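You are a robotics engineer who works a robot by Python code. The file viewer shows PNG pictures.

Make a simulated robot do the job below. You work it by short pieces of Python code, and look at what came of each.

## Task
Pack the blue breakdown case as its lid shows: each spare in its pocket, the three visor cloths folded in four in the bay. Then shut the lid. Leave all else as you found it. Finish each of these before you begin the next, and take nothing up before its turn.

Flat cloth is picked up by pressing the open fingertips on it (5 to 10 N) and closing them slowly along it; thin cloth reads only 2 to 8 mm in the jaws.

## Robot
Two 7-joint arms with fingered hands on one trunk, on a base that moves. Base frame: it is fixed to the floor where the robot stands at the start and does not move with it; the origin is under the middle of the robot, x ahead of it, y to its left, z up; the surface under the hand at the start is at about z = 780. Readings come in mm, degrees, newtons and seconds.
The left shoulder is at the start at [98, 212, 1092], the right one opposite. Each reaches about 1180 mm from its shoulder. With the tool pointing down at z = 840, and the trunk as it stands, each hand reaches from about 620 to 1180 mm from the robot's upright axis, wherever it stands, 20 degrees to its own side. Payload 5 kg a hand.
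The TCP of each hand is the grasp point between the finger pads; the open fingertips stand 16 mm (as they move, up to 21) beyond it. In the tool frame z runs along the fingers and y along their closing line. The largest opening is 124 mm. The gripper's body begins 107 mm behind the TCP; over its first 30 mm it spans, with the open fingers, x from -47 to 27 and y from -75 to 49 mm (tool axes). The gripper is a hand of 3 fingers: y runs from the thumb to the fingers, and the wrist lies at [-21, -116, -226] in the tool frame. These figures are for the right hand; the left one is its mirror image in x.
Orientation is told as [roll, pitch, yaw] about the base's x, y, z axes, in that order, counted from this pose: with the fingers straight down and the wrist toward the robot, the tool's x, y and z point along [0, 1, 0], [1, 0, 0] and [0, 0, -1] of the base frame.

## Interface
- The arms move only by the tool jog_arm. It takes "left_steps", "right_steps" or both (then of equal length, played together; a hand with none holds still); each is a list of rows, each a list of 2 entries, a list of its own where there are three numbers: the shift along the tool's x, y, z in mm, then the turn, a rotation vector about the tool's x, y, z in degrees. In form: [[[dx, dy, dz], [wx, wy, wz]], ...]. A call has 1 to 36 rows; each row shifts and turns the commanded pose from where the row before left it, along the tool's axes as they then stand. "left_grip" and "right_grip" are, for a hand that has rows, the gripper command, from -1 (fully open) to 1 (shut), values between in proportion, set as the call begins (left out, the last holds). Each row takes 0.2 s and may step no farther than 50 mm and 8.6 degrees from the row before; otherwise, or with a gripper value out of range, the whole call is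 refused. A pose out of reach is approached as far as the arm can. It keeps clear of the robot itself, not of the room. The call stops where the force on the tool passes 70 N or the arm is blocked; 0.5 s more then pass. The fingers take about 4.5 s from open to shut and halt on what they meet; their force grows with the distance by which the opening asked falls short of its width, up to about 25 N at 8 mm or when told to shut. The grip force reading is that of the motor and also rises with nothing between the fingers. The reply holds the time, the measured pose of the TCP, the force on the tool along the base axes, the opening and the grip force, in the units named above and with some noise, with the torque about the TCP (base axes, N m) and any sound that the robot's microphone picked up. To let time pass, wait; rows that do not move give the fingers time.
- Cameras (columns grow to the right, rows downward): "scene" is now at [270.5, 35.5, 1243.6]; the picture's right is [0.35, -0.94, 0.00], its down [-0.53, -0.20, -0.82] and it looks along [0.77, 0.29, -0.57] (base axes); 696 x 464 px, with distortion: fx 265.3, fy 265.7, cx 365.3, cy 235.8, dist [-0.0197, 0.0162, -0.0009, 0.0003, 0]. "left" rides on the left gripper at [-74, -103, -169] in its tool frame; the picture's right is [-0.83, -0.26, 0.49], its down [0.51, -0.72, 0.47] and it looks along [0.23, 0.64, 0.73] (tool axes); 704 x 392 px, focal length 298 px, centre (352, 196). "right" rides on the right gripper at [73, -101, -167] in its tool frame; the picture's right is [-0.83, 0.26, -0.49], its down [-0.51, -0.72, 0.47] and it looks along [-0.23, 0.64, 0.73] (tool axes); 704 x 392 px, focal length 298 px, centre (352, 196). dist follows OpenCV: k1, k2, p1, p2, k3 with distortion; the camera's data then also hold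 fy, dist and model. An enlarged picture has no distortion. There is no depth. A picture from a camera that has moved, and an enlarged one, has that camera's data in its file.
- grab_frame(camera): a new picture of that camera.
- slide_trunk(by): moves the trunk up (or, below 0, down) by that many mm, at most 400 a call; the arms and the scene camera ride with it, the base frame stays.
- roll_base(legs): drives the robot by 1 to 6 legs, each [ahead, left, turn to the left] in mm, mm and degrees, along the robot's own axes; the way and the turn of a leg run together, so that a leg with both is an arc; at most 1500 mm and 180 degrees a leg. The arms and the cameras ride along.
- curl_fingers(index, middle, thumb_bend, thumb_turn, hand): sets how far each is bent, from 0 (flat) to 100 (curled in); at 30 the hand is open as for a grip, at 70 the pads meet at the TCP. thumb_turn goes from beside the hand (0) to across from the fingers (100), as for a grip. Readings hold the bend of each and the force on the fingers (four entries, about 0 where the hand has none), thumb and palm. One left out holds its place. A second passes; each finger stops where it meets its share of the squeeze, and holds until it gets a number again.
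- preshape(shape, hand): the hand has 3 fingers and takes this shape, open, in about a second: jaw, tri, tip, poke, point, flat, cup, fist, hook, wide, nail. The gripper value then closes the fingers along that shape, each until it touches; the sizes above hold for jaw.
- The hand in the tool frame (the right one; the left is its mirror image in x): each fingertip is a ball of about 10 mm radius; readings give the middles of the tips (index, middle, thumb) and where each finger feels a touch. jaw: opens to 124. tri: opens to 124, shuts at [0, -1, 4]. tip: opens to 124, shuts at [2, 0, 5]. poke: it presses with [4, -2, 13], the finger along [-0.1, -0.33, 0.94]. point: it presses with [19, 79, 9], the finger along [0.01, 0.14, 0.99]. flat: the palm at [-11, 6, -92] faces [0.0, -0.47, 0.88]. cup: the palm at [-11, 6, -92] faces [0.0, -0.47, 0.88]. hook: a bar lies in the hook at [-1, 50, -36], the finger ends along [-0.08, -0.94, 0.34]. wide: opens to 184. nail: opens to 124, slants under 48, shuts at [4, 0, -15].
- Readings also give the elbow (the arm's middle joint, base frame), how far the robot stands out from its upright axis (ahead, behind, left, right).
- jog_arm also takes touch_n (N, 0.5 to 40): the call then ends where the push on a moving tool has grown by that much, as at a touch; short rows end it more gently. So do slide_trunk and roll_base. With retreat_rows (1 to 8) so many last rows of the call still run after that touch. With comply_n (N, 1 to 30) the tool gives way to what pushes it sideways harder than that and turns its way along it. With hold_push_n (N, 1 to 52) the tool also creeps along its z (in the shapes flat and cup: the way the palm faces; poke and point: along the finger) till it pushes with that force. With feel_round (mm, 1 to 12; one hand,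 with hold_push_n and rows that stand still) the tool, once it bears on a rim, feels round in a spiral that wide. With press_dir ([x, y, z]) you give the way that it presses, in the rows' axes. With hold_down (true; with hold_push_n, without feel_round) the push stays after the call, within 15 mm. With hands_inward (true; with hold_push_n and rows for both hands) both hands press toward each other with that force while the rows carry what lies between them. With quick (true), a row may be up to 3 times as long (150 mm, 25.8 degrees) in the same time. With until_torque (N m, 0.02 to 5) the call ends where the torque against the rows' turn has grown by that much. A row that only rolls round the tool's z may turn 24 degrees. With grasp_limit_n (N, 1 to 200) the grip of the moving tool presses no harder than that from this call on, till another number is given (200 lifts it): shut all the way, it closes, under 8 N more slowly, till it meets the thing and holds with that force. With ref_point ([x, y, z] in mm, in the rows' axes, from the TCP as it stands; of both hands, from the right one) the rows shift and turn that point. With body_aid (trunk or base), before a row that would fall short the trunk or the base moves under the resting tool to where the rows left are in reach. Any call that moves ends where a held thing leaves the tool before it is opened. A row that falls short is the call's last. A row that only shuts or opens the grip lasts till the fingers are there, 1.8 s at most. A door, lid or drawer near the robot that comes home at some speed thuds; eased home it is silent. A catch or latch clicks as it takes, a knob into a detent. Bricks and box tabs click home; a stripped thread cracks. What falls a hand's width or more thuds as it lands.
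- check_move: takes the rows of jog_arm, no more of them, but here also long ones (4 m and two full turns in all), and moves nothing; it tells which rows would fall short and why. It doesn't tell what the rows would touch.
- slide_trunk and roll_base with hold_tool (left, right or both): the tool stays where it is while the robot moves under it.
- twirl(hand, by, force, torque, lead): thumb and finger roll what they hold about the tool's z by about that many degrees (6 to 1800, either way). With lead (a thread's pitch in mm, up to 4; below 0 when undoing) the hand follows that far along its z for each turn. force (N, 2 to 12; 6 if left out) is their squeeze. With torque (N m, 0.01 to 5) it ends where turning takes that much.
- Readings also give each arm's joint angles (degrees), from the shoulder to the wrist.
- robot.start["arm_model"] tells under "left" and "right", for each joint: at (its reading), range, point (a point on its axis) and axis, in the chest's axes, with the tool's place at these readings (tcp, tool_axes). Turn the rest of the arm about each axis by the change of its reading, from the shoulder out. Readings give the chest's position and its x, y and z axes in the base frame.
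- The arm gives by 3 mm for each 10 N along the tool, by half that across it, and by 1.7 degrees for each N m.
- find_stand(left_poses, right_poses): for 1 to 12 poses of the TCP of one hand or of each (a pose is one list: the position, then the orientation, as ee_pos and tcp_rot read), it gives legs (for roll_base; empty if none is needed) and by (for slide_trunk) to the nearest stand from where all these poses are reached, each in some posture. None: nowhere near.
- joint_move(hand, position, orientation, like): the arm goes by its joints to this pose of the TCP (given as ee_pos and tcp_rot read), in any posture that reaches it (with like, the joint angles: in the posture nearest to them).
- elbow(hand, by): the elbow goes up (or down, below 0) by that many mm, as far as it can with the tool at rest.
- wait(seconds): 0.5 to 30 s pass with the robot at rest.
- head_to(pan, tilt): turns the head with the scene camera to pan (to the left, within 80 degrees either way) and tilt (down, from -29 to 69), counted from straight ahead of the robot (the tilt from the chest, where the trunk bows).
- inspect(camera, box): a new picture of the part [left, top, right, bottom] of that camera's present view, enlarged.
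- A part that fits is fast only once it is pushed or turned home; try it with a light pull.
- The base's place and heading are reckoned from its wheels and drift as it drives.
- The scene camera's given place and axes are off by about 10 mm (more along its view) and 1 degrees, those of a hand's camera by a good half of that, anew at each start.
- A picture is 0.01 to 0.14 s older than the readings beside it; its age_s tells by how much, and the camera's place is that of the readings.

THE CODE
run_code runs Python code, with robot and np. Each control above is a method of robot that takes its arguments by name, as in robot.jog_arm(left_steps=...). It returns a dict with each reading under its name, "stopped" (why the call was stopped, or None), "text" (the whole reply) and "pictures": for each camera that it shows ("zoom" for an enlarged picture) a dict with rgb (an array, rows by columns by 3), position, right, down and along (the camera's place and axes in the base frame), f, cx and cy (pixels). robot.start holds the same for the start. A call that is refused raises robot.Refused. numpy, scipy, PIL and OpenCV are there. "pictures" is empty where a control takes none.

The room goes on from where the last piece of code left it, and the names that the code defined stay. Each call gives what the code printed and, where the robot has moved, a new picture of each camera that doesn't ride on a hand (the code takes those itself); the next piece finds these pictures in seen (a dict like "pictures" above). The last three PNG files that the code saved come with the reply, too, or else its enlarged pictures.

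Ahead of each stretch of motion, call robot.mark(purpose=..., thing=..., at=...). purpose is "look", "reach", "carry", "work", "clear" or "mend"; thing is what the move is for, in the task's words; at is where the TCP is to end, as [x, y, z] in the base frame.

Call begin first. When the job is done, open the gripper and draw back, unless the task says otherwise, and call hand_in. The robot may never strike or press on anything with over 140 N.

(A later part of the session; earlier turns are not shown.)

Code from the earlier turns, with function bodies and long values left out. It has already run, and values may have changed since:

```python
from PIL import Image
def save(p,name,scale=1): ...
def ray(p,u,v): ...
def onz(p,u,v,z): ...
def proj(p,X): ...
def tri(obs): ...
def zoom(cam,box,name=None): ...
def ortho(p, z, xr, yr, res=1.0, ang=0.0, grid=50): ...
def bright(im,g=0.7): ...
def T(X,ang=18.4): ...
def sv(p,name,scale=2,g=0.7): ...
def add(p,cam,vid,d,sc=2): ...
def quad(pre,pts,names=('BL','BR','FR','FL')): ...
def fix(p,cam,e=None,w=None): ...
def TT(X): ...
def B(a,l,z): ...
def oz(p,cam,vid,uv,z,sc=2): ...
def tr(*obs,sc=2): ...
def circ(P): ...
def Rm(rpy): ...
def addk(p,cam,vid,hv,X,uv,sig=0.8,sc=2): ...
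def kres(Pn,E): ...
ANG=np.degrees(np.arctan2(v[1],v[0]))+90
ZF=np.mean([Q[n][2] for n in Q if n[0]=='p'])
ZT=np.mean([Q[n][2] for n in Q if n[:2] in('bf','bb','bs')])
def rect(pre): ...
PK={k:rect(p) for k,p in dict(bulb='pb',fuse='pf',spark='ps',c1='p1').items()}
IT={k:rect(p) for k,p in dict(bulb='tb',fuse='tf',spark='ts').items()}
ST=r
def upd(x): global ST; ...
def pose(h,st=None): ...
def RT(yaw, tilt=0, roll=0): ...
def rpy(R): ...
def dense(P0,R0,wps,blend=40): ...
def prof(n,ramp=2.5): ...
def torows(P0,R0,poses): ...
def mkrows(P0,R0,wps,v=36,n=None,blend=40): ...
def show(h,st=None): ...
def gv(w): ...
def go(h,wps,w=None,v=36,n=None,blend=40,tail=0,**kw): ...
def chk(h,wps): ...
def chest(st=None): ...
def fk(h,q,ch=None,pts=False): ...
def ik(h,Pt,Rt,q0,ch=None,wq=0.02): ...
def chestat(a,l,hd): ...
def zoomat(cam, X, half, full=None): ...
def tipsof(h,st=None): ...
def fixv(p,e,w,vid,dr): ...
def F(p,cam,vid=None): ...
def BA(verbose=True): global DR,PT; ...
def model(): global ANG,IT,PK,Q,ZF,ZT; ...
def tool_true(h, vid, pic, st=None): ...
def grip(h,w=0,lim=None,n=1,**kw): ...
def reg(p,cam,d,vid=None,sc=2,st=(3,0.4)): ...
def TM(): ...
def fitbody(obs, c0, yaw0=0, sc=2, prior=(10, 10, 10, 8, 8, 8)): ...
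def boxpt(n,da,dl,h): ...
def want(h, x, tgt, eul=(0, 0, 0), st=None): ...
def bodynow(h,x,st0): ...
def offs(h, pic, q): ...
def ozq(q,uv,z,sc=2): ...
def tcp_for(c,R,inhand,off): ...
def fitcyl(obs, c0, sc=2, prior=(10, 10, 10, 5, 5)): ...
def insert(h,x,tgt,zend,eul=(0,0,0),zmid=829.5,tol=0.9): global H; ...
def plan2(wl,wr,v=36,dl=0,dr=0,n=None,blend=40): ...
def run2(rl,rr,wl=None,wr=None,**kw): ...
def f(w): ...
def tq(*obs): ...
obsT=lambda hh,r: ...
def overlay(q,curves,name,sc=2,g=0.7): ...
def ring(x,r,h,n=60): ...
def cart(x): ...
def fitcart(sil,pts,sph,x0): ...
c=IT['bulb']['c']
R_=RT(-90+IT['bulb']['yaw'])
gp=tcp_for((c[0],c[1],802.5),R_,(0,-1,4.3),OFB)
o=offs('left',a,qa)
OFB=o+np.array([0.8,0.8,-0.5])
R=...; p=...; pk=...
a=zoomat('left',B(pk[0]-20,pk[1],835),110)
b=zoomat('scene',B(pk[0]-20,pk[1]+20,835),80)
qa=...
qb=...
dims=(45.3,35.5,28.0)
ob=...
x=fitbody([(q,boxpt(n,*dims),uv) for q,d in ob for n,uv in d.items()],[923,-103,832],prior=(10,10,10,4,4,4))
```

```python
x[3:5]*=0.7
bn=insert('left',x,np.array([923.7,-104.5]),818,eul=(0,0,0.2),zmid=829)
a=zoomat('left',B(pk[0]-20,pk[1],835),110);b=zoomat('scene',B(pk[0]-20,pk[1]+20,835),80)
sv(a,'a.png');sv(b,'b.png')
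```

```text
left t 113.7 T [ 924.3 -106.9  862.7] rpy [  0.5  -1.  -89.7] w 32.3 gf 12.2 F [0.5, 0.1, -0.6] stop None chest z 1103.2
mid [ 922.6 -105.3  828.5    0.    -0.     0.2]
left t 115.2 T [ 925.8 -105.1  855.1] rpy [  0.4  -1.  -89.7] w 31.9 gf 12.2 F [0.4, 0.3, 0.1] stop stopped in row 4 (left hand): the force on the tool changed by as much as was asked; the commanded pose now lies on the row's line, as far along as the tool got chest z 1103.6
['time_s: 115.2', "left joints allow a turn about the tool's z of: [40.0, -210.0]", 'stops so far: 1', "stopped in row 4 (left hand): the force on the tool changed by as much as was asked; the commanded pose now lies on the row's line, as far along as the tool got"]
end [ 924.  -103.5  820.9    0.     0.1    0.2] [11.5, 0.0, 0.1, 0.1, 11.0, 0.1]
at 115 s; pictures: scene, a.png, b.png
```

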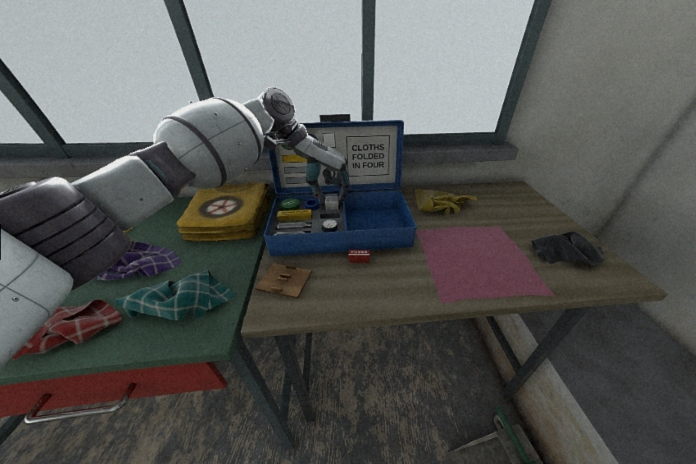

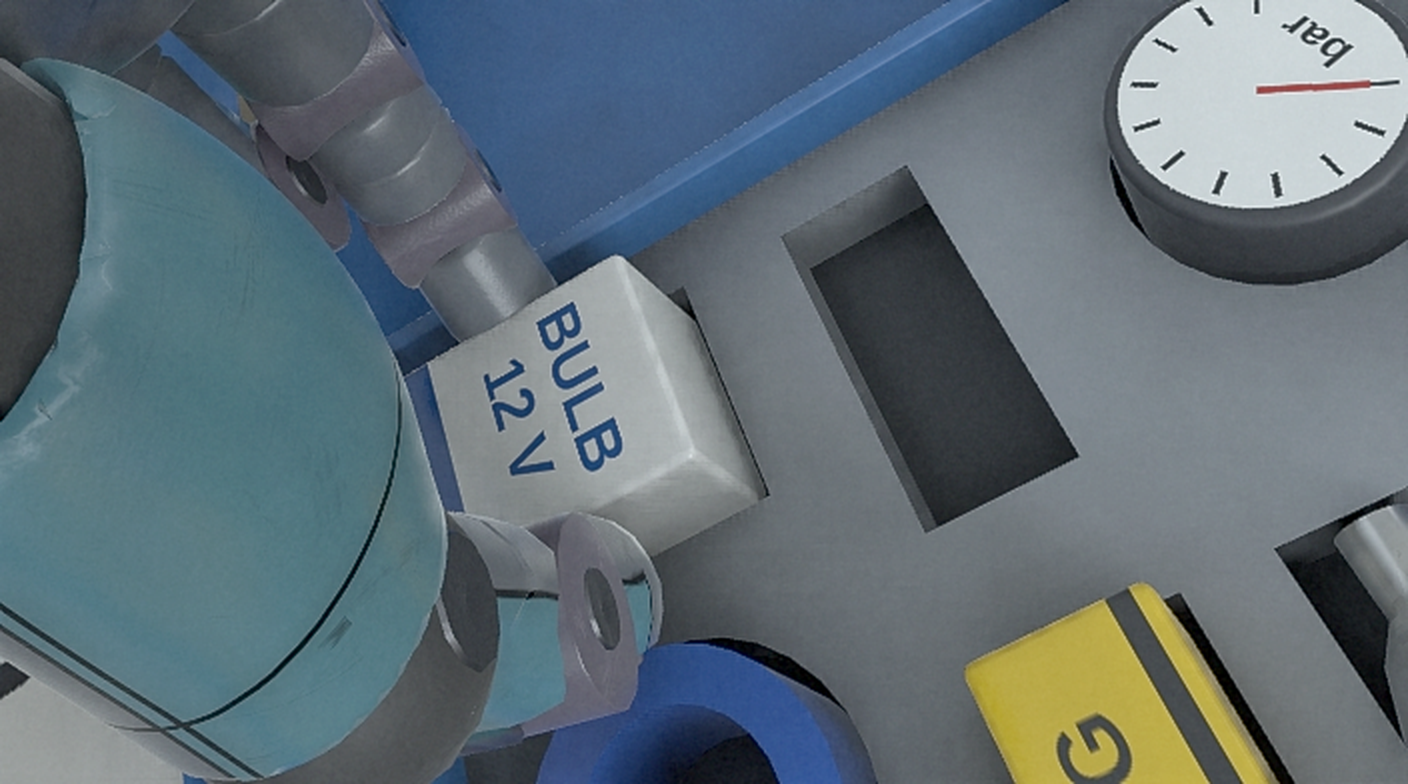

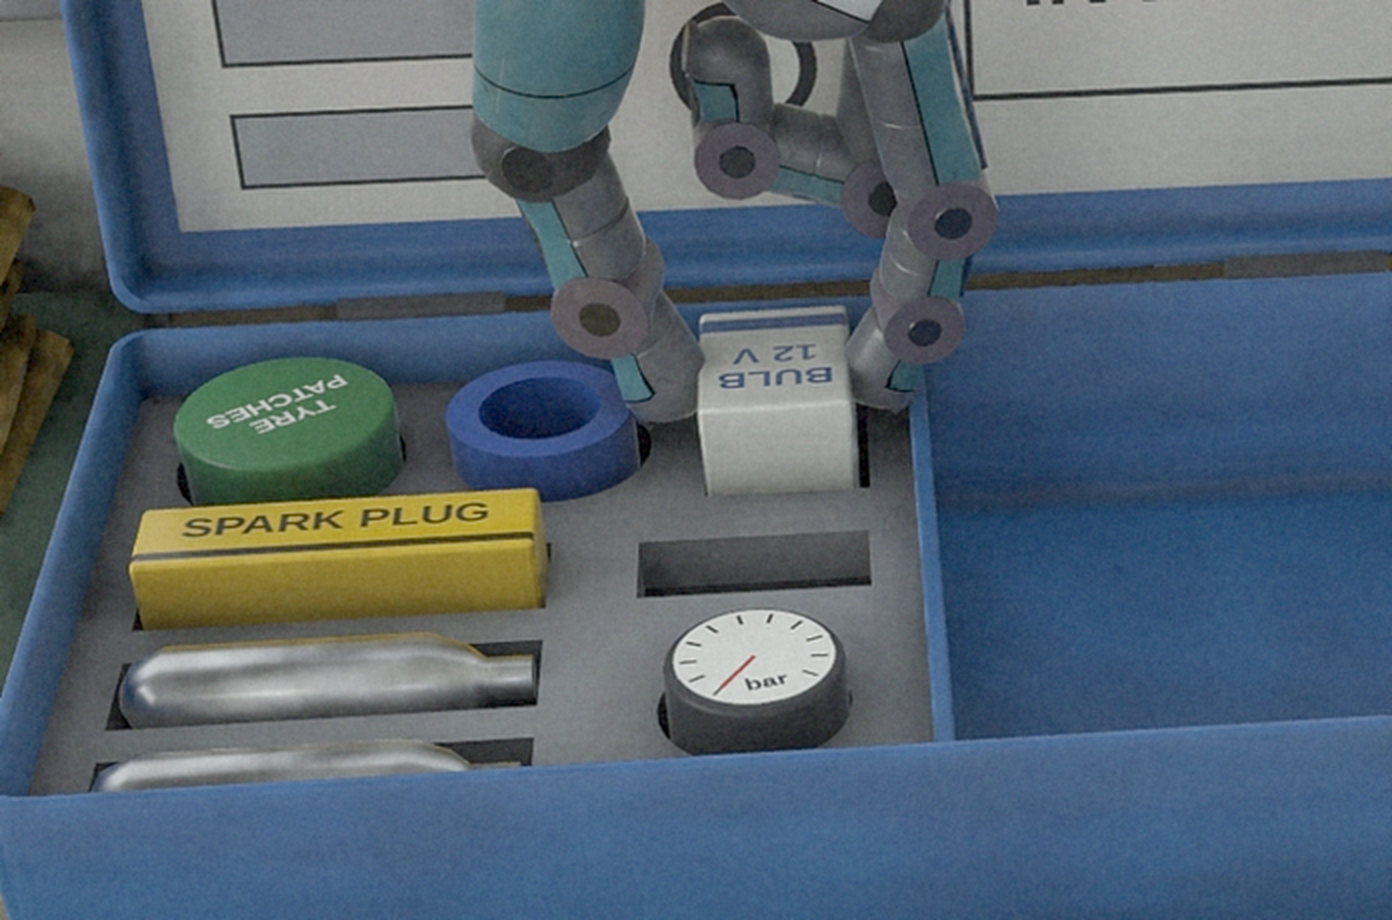

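```python
robot.mark(purpose='clear',thing='bulb box',at=B(925,-105,900).tolist())
p,R=pose('left')
go('left',[(p+[0,0,2],R)],n=1,w=39,tail=4);print(ST['left_finger forces'])
go('left',[(p+[0,0,22],R)],n=3)
c=IT['fuse']['c'];R_=RT(-90+IT['fuse']['yaw'])
robot.mark(purpose='reach',thing='fuse box',at=B(c[0],c[1],808).tolist())
gp=tcp_for((c[0],c[1],798.4),R_,(0,0,4.3),OFB)
go('left',[(p+[0,0,48],R),(gp+[0,0,90],R_),(gp+[0,0,24],R_)],w=62,v=24,blend=25)
print(ST['left_fingertips'])
a=zoomat('left',B(c[0],c[1]-5,800),100);b=zoomat('scene',B(c[0]+30,c[1]+20,810),70)
sv(a,'a.png');sv(b,'b.png')
```

```text
left t 116.6 T [ 925.6 -106.   857.7] rpy [  0.4  -1.  -89.7] w 38.9 gf 0.1 F [-0.1, 1.0, 0.9] stop None chest z 1103.6
[2.6, 0.0, 0.0, 0.0, 1.5, 0.1]
left t 117.8 T [ 925.4 -104.5  876. ] rpy [  0.4  -1.  -89.7] w 39.6 gf 0.0 F [0.1, 0.0, -0.2] stop None chest z 1103.5
left t 121.2 T [ 741.7 -165.2  831.7] rpy [  0.2   0.2 -95.9] w 60.1 gf 0.0 F [0.1, -0.2, -0.4] stop None chest z 1103.5
[[-0.3, 39.8, 5.1], [11.3, -5.1, -57.2], [0.2, -41.8, 3.6]]
at 121 s; pictures: scene, a.png, b.png
```

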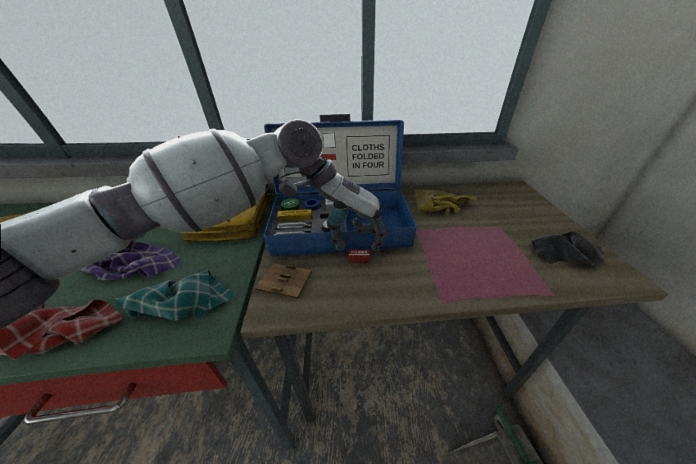

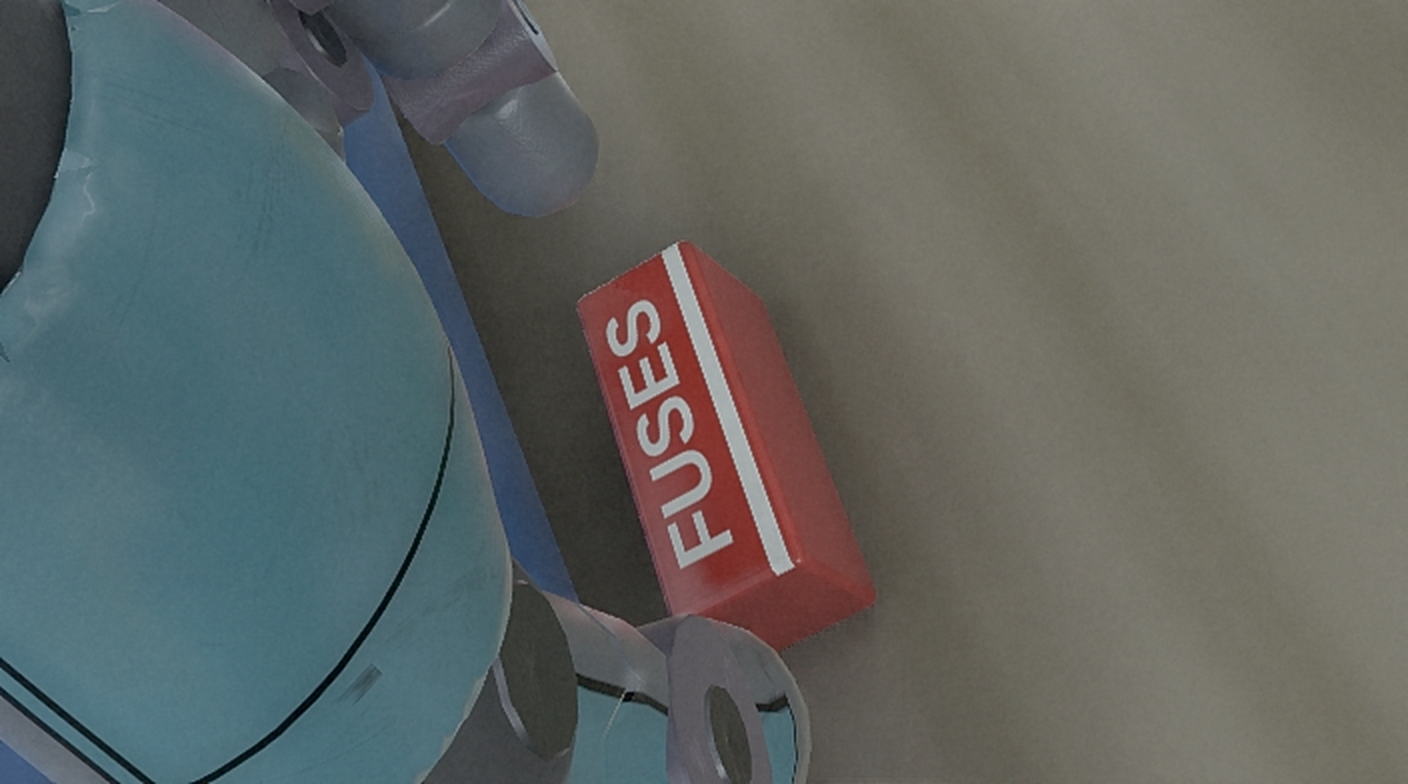

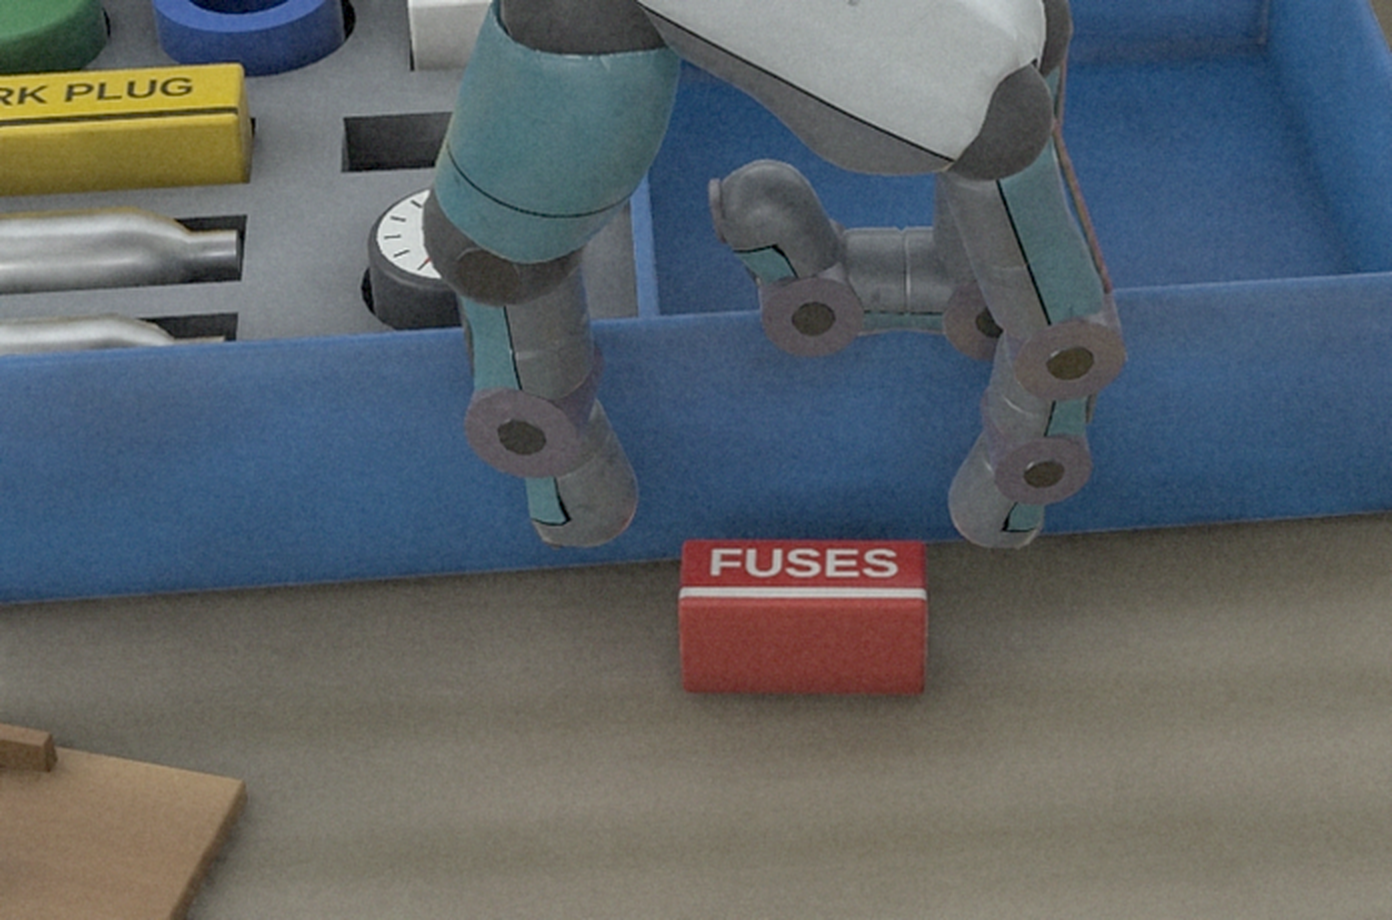

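```python
qa=reg(a,'left',dict(tfBR=(576,303),tfFR=(686,238),tfFL=(802,563),bfFL=(877,600),bfFR=(762,299)),st=(5,.2))
o=offs('left',a,qa)
x_=go('left',[(gp,R_)],v=10,touch_n=4)
if not x_['stopped']:
    grip('left',0,12,n=2);print(ST.get('left_touch'))
    pk=PK['fuse']['c']
    if 43<ST['left_grip_width']<52:
        robot.mark(purpose='carry',thing='fuse box',at=B(pk[0],pk[1],853).tolist())
        p,R=pose('left');R2=RT(-90.2,3);hov=tcp_for((pk[0],pk[1],ZF+7+19.5),R2,(0,0,4.3),np.array([-1.7,0.7,-6.]))
        go('left',[(p+[0,0,95],R),(hov+[0,0,38],R2),(hov,R2)],v=26,blend=25)
        print(ST['left_fingertips'],ST.get('left_touch'))
a=zoomat('left',B(pk[0]-15,pk[1]+5,835),110);b=zoomat('scene',B(pk[0],pk[1]+20,835),80)
sv(a,'a.png');sv(b,'b.png')
```

```text
reg left [-2.16, -1.36, -5.62, -0.2, 0.03, 0.1] max px 0.8
tool offset [-2.4 -1.3 -5.3]
left t 122.7 T [ 741.2 -164.5  808.1] rpy [  0.2   0.2 -95.9] w 60.1 gf 0.1 F [0.3, -0.1, -0.2] stop None chest z 1103.5
left t 124.4 T [ 741.1 -164.5  808.2] rpy [  0.2   0.2 -95.9] w 44.0 gf 12.6 F [0.2, -0.1, -0.1] stop None chest z 1103.5
  tips [[-0.9, 30.7, 5.0], [11.9, -5.2, -67.0], [0.1, -34.2, 3.8]] [11.6, 0.0, 0.1, 0.0, 11.7, 0.1]
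[[-0.9, 23.7, 5.3], None, [-0.3, -25.9, 3.5]]
left t 127.7 T [871.6 -97.4 862.2] rpy [ -0.2  -3.2 -90.4] w 43.8 gf 12.1 F [0.2, -0.4, -0.6] stop None chest z 1103.3
[[-0.9, 30.7, 5.0], [11.8, -2.2, -71.3], [0.1, -34.2, 3.8]] [[-0.3, 23.8, 4.4], None, [0.1, -26.4, 2.7]]
at 128 s; pictures: scene, a.png, b.png
```

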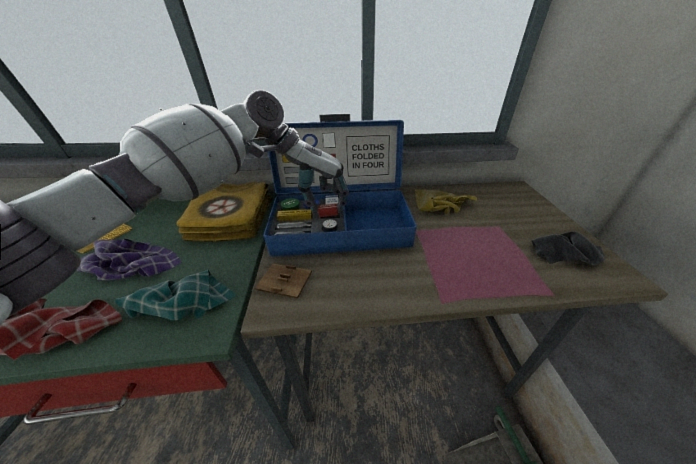

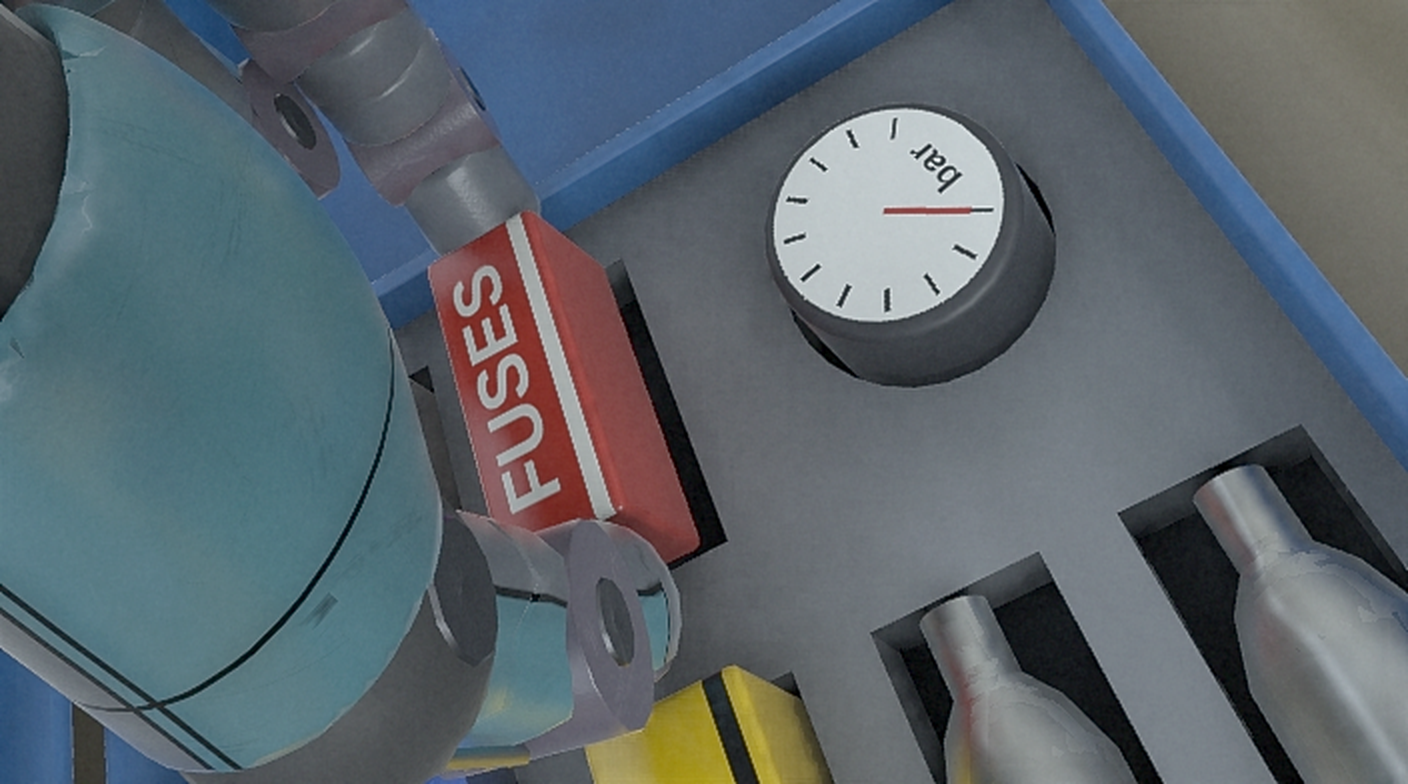

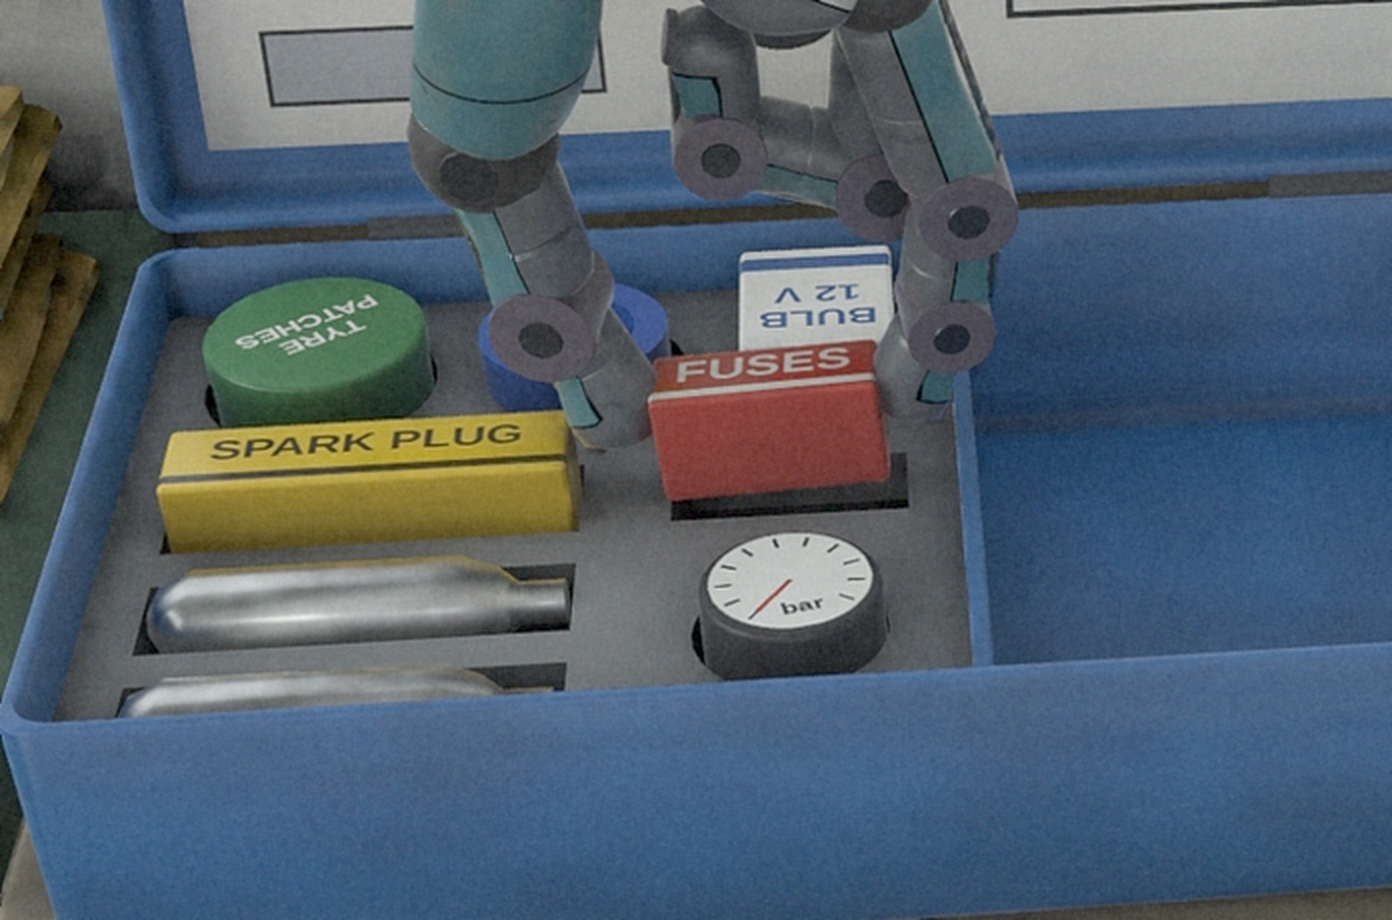

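```python
qa=reg(a,'left',dict(pbFR=(429,366),pfFR=(623,259),pfFL=(728,541),psFR=(792,672),p1BR=(870,632),p1FR=(1040,551),p2BR=(1117,513),p2FR=(1302,424)),st=(5,.4))
qb=reg(b,'scene',dict(pfBR=(906,453),pfFR=(908,507),pfFL=(671,521),p1BR=(575,564),p1FR=(571,629),p1FL=(133,655),p2BR=(567,662),p2BL=(123,690)),'S2',st=(1,.1))
dims=(19.0,49.8,24.0)
ob=[(qa,dict(tBR=(427,270),tFR=(528,209),tFL=(621,514),bFL=(702,546),bFR=(605,268))),(qb,dict(tBL=(655,357),tBR=(872,339),tFR=(877,385),tFL=(648,406),bFL=(670,503),bFR=(891,481)))]
x=fitbody([(q,boxpt(n,*dims),uv) for q,d in ob for n,uv in d.items()],[869,-95,833],prior=(10,10,10,4,4,4))
print(PK['fuse'])
if np.abs(x[:2]-pk[:2]).max()<4 and abs(x[4])<4:
    bn=insert('left',x,np.array([869.4,-96.7]),818,eul=(-3,0,-0.1),zmid=830.5)
a=zoomat('left',B(pk[0]-15,pk[1]+5,835),110);b=zoomat('scene',B(pk[0],pk[1]+20,835),80)
sv(a,'a.png');sv(b,'b.png')
```

```text
reg left [-1.41, -1.54, -5.58, 0.16, 0.06, 0.2] max px 2.6
reg scene [-0.19, 0.07, -0.0, -0.01, -0.01, -0.0] max px 0.5
body [870.07, -94.83, 831.94, -3.44, 1.99, -1.59] max px 2.6
{'c': array([869.4, -96.8, 826.7]), 'da': np.float64(22.3), 'dl': np.float64(52.7), 'yaw': np.float64(-0.2)}
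left t 128.4 T [869.8 -99.3 861.4] rpy [  1.6  -2.8 -89.2] w 43.8 gf 11.6 F [0.1, 0.1, -0.1] stop None chest z 1103.3
mid [869.2 -96.5 831.1  -3.    0.2  -0.3]
left t 129.9 T [869.8 -99.  852. ] rpy [  2.1  -3.  -88.8] w 42.7 gf 12.3 F [-0.3, 1.9, 0.8] stop stopped in row 4 (left hand): the force on the tool changed by as much as was asked; the commanded pose now lies on the row's line, as far along as the tool got chest z 1103.3
['time_s: 129.9', "left joints allow a turn about the tool's z of: [120.0, -220.0]", 'stops so far: 1', "stopped in row 4 (left hand): the force on the tool changed by as much as was asked; the commanded pose now lies on the row's line, as far along as the tool got"]
end [869.4 -96.3 821.7  -3.2  -0.3   0.1] [14.9, 0.0, 0.0, 0.1, 11.7, 0.0]
at 130 s; pictures: scene, a.png, b.png
```

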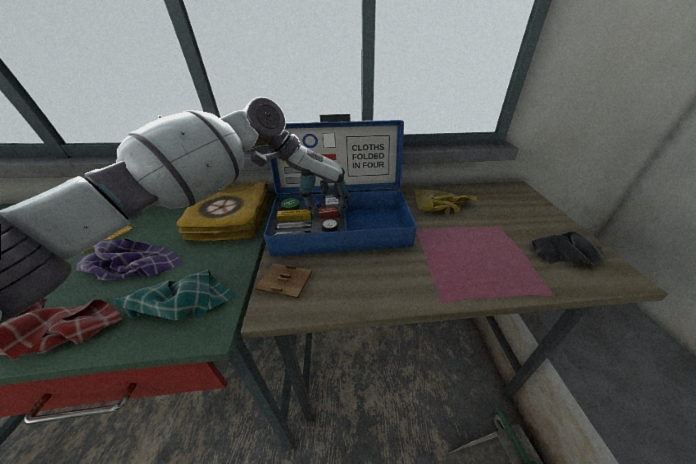

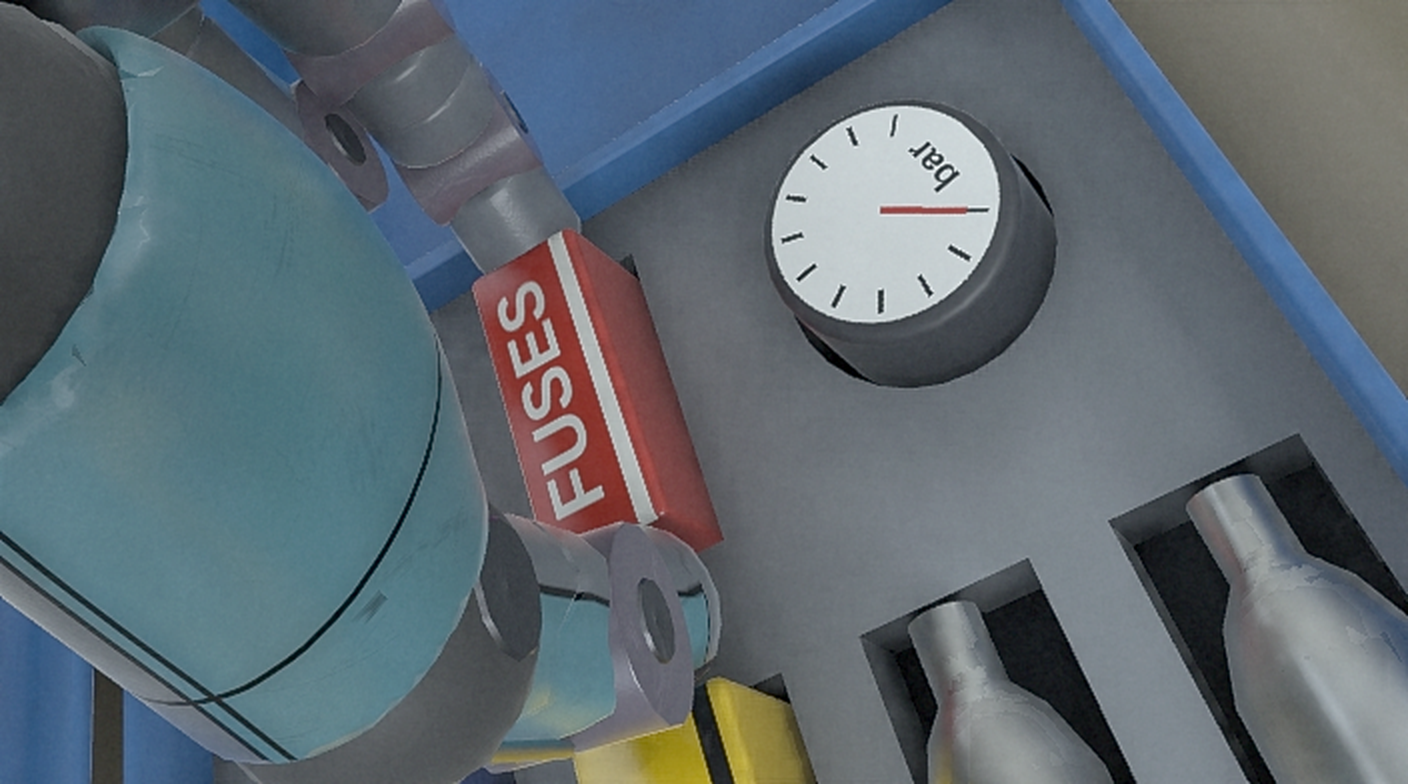

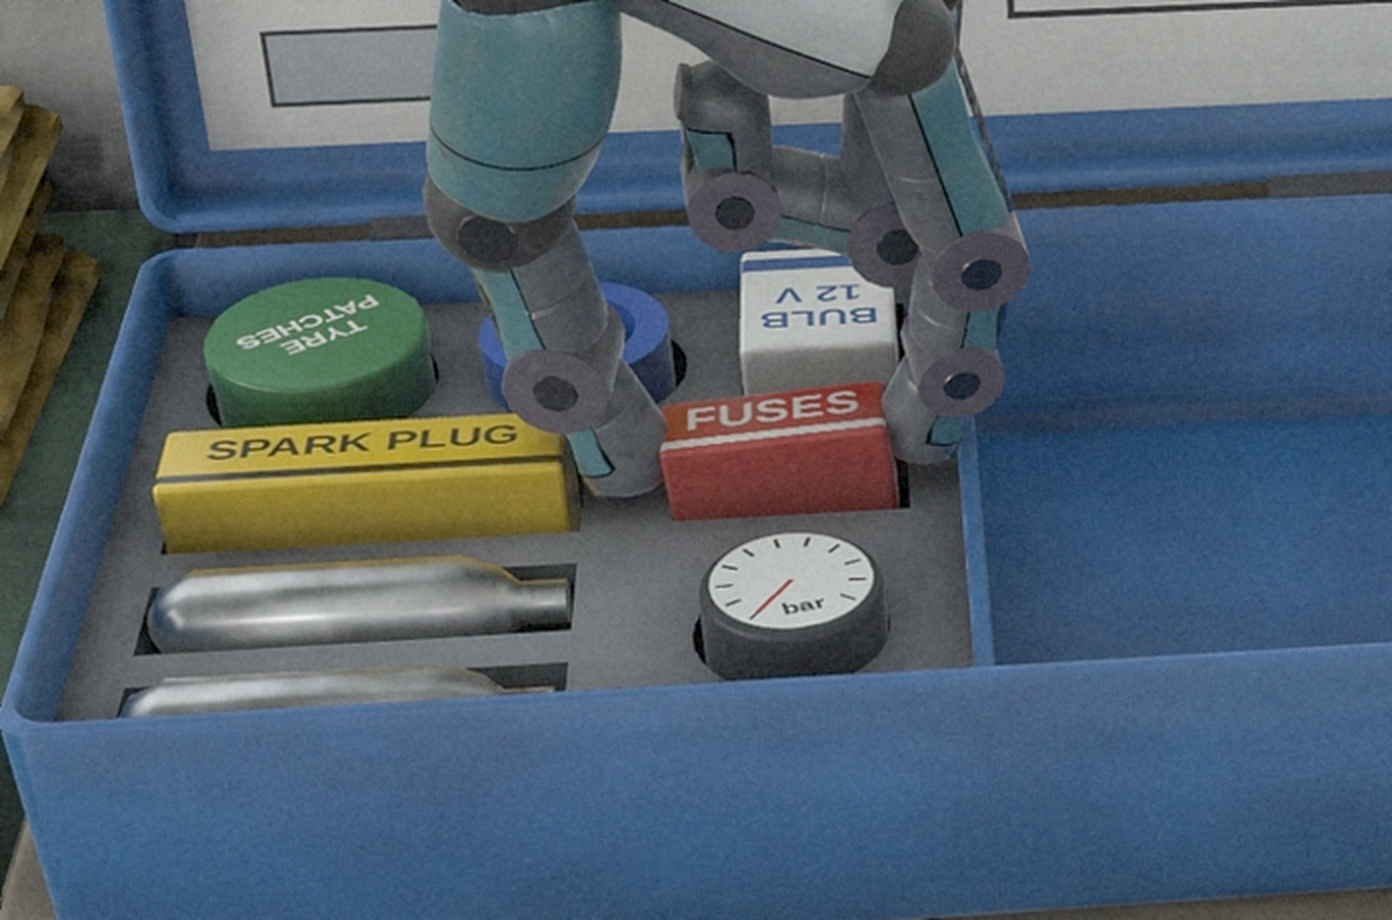

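```python
robot.mark(purpose='clear',thing='fuse box',at=B(800,-180,930).tolist())
p,R=pose('left')
go('left',[(p+[0,0,3],R)],n=1,w=52,tail=4);print(ST['left_finger forces'])
go('left',[(p+[0,0,50],R),(B(790,-250,935),RT(-70))],v=26)
b=zoomat('scene',B(860,-50,835),80);sv(b,'b.png')
a=robot.grab_frame(camera='left')['pictures']['left'];sv(a,'a.png')
c_=robot.grab_frame(camera='right')['pictures']['right'];sv(c_,'c.png')
```

```text
left t 131.4 T [869.9 -99.1 854.9] rpy [  2.1  -2.9 -88.7] w 50.7 gf 0.1 F [0.0, 0.2, 1.1] stop None chest z 1103.3
[3.4, 0.0, 0.0, 0.0, 2.7, 0.0]
left t 134.0 T [ 790.3 -250.4  934.9] rpy [ -0.3   0.1 -70.2] w 53.3 gf 0.1 F [0.5, 0.2, -0.1] stop None chest z 1103.1
at 134 s; pictures: scene, b.png, a.png, c.png
```

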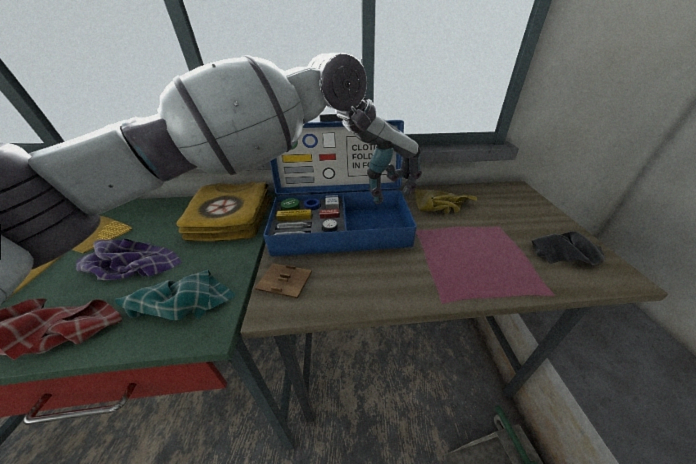

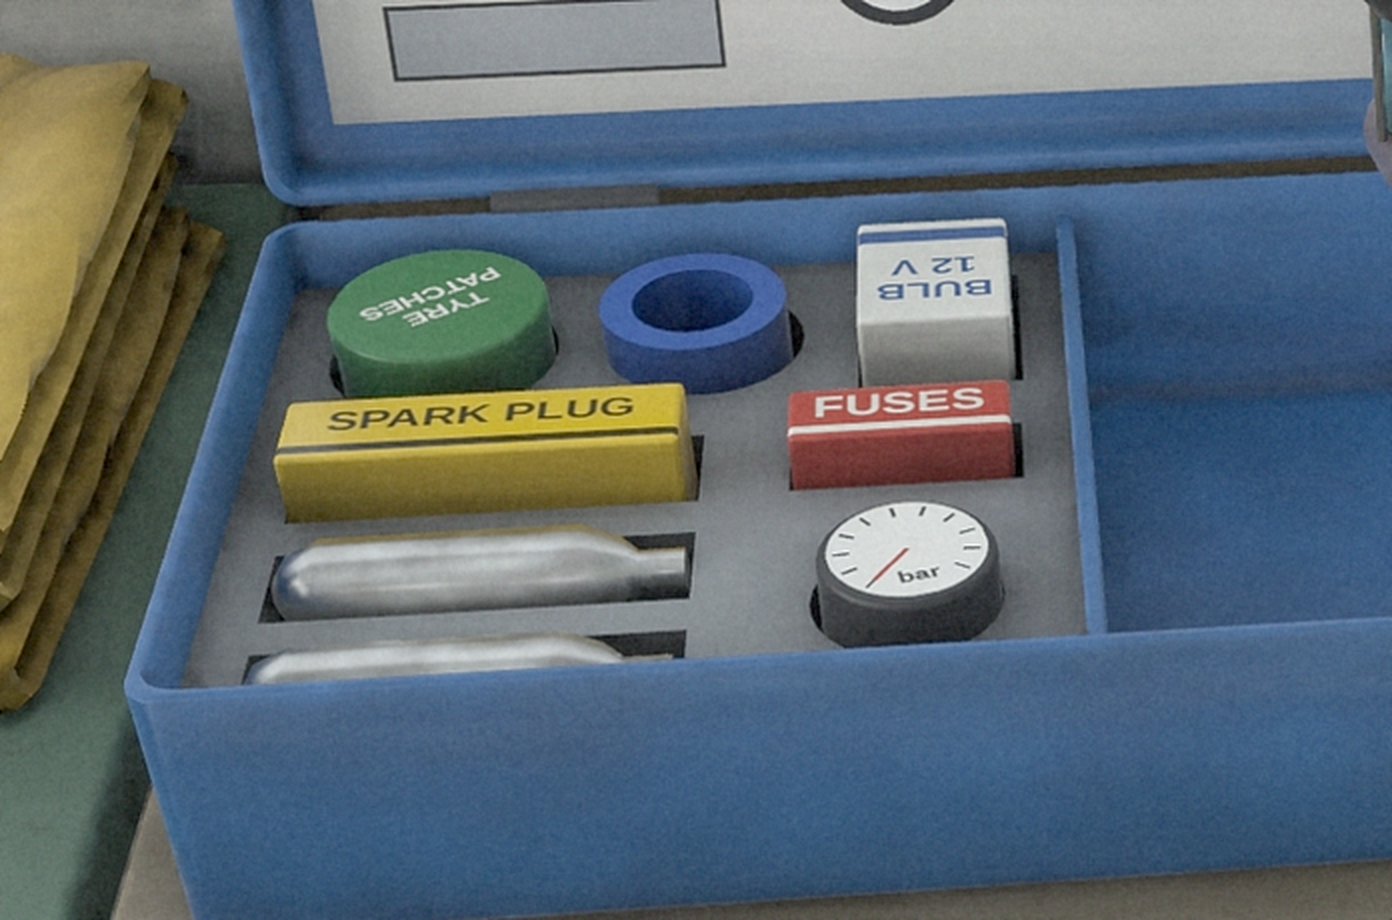

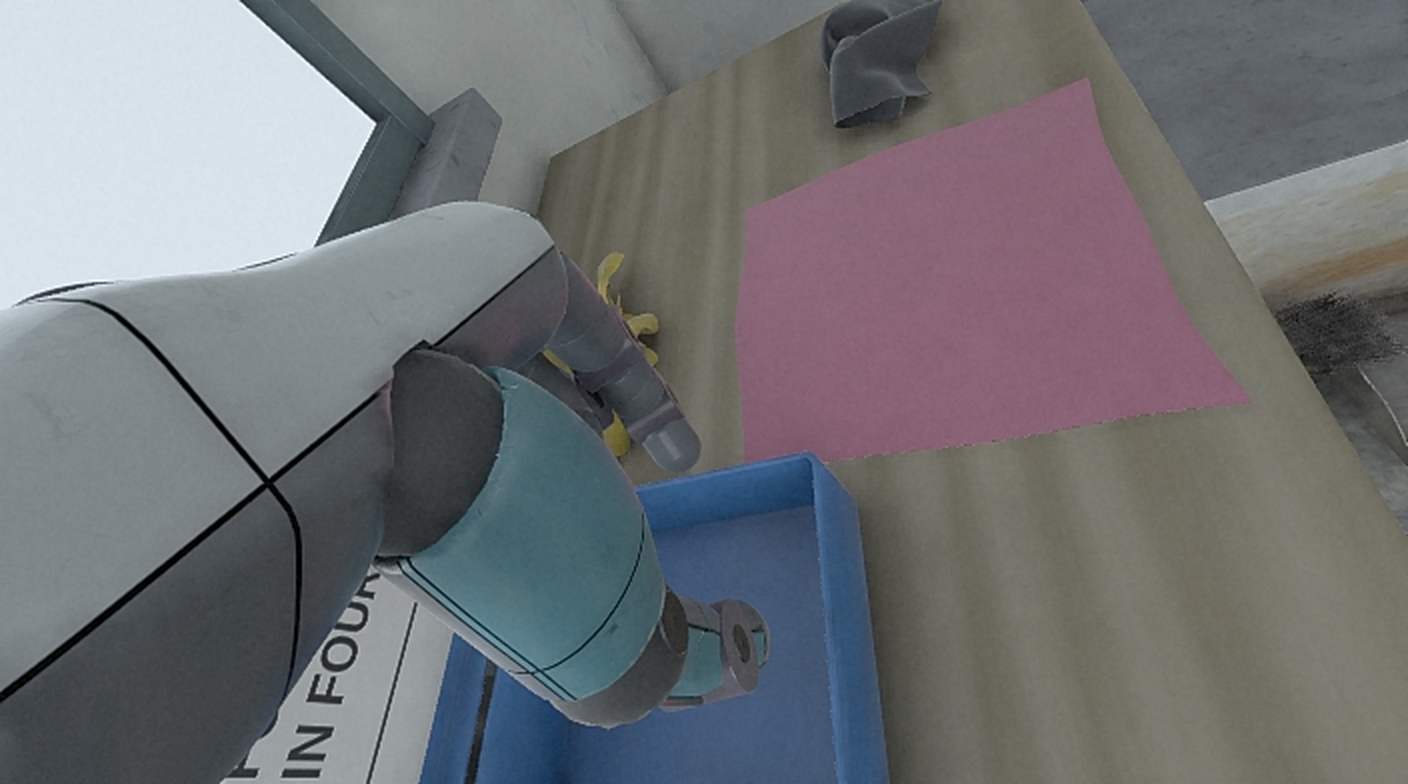

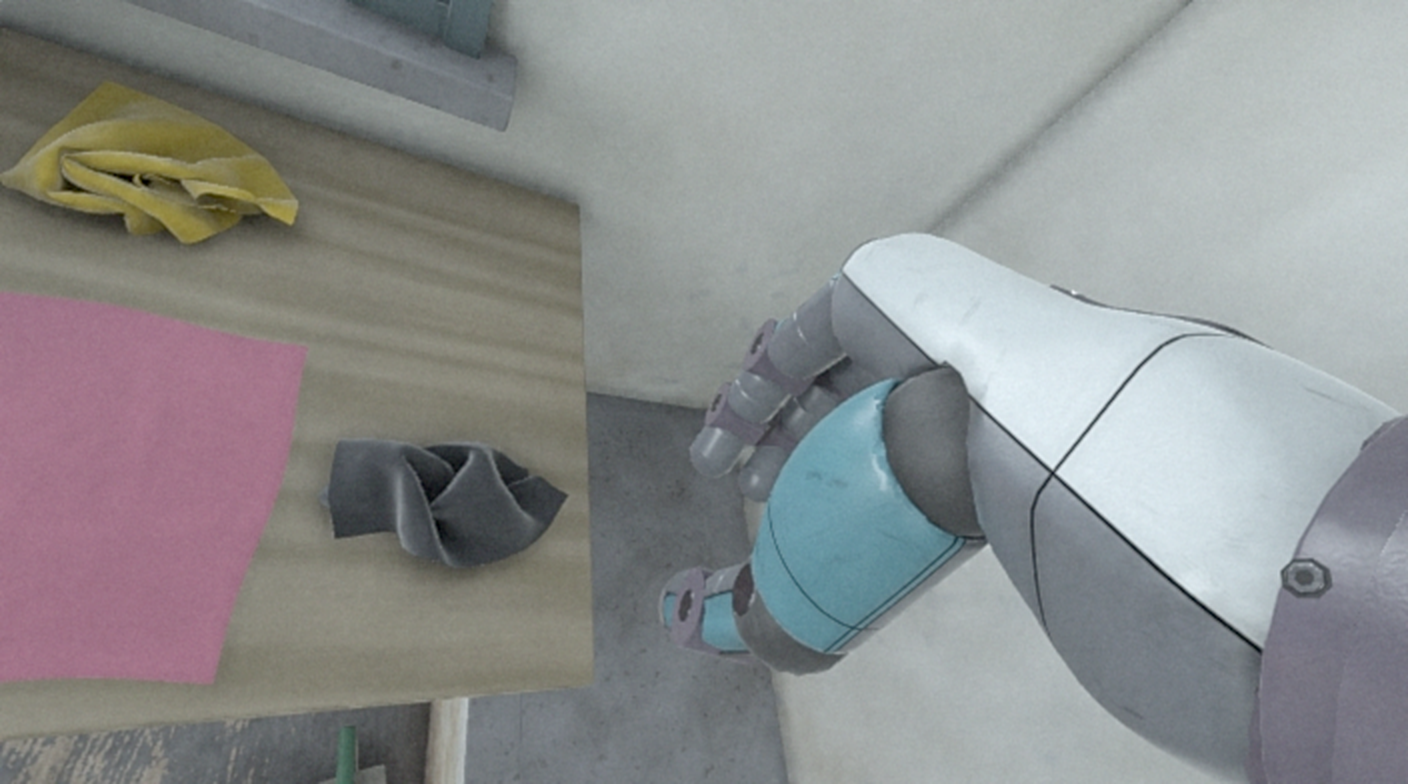

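```python
def ortho2(q,z,ar,lr,res=0.5,grid=50,g=0.6):
    q=dict(q);q['cx']-=.5;q['cy']-=.5
    return bright(ortho(q,z,ar,lr,res,ANG,grid),g)
Sf=zoom('scene',[400,170,680,320]);qS=F(Sf,'scene','S2')
Image.fromarray(ortho2(qS,ZT+1,(550,1100),(-860,-220),0.55)).save('a.png')
Rg=zoom('right',[150,200,310,300]);sv(Rg,'b.png',2,.55)
Ry=zoom('right',[0,30,160,130]);sv(Ry,'c.png',2,.7)
stR=ST
```

```text
at 134 s; pictures: a.png, b.png, c.png
```

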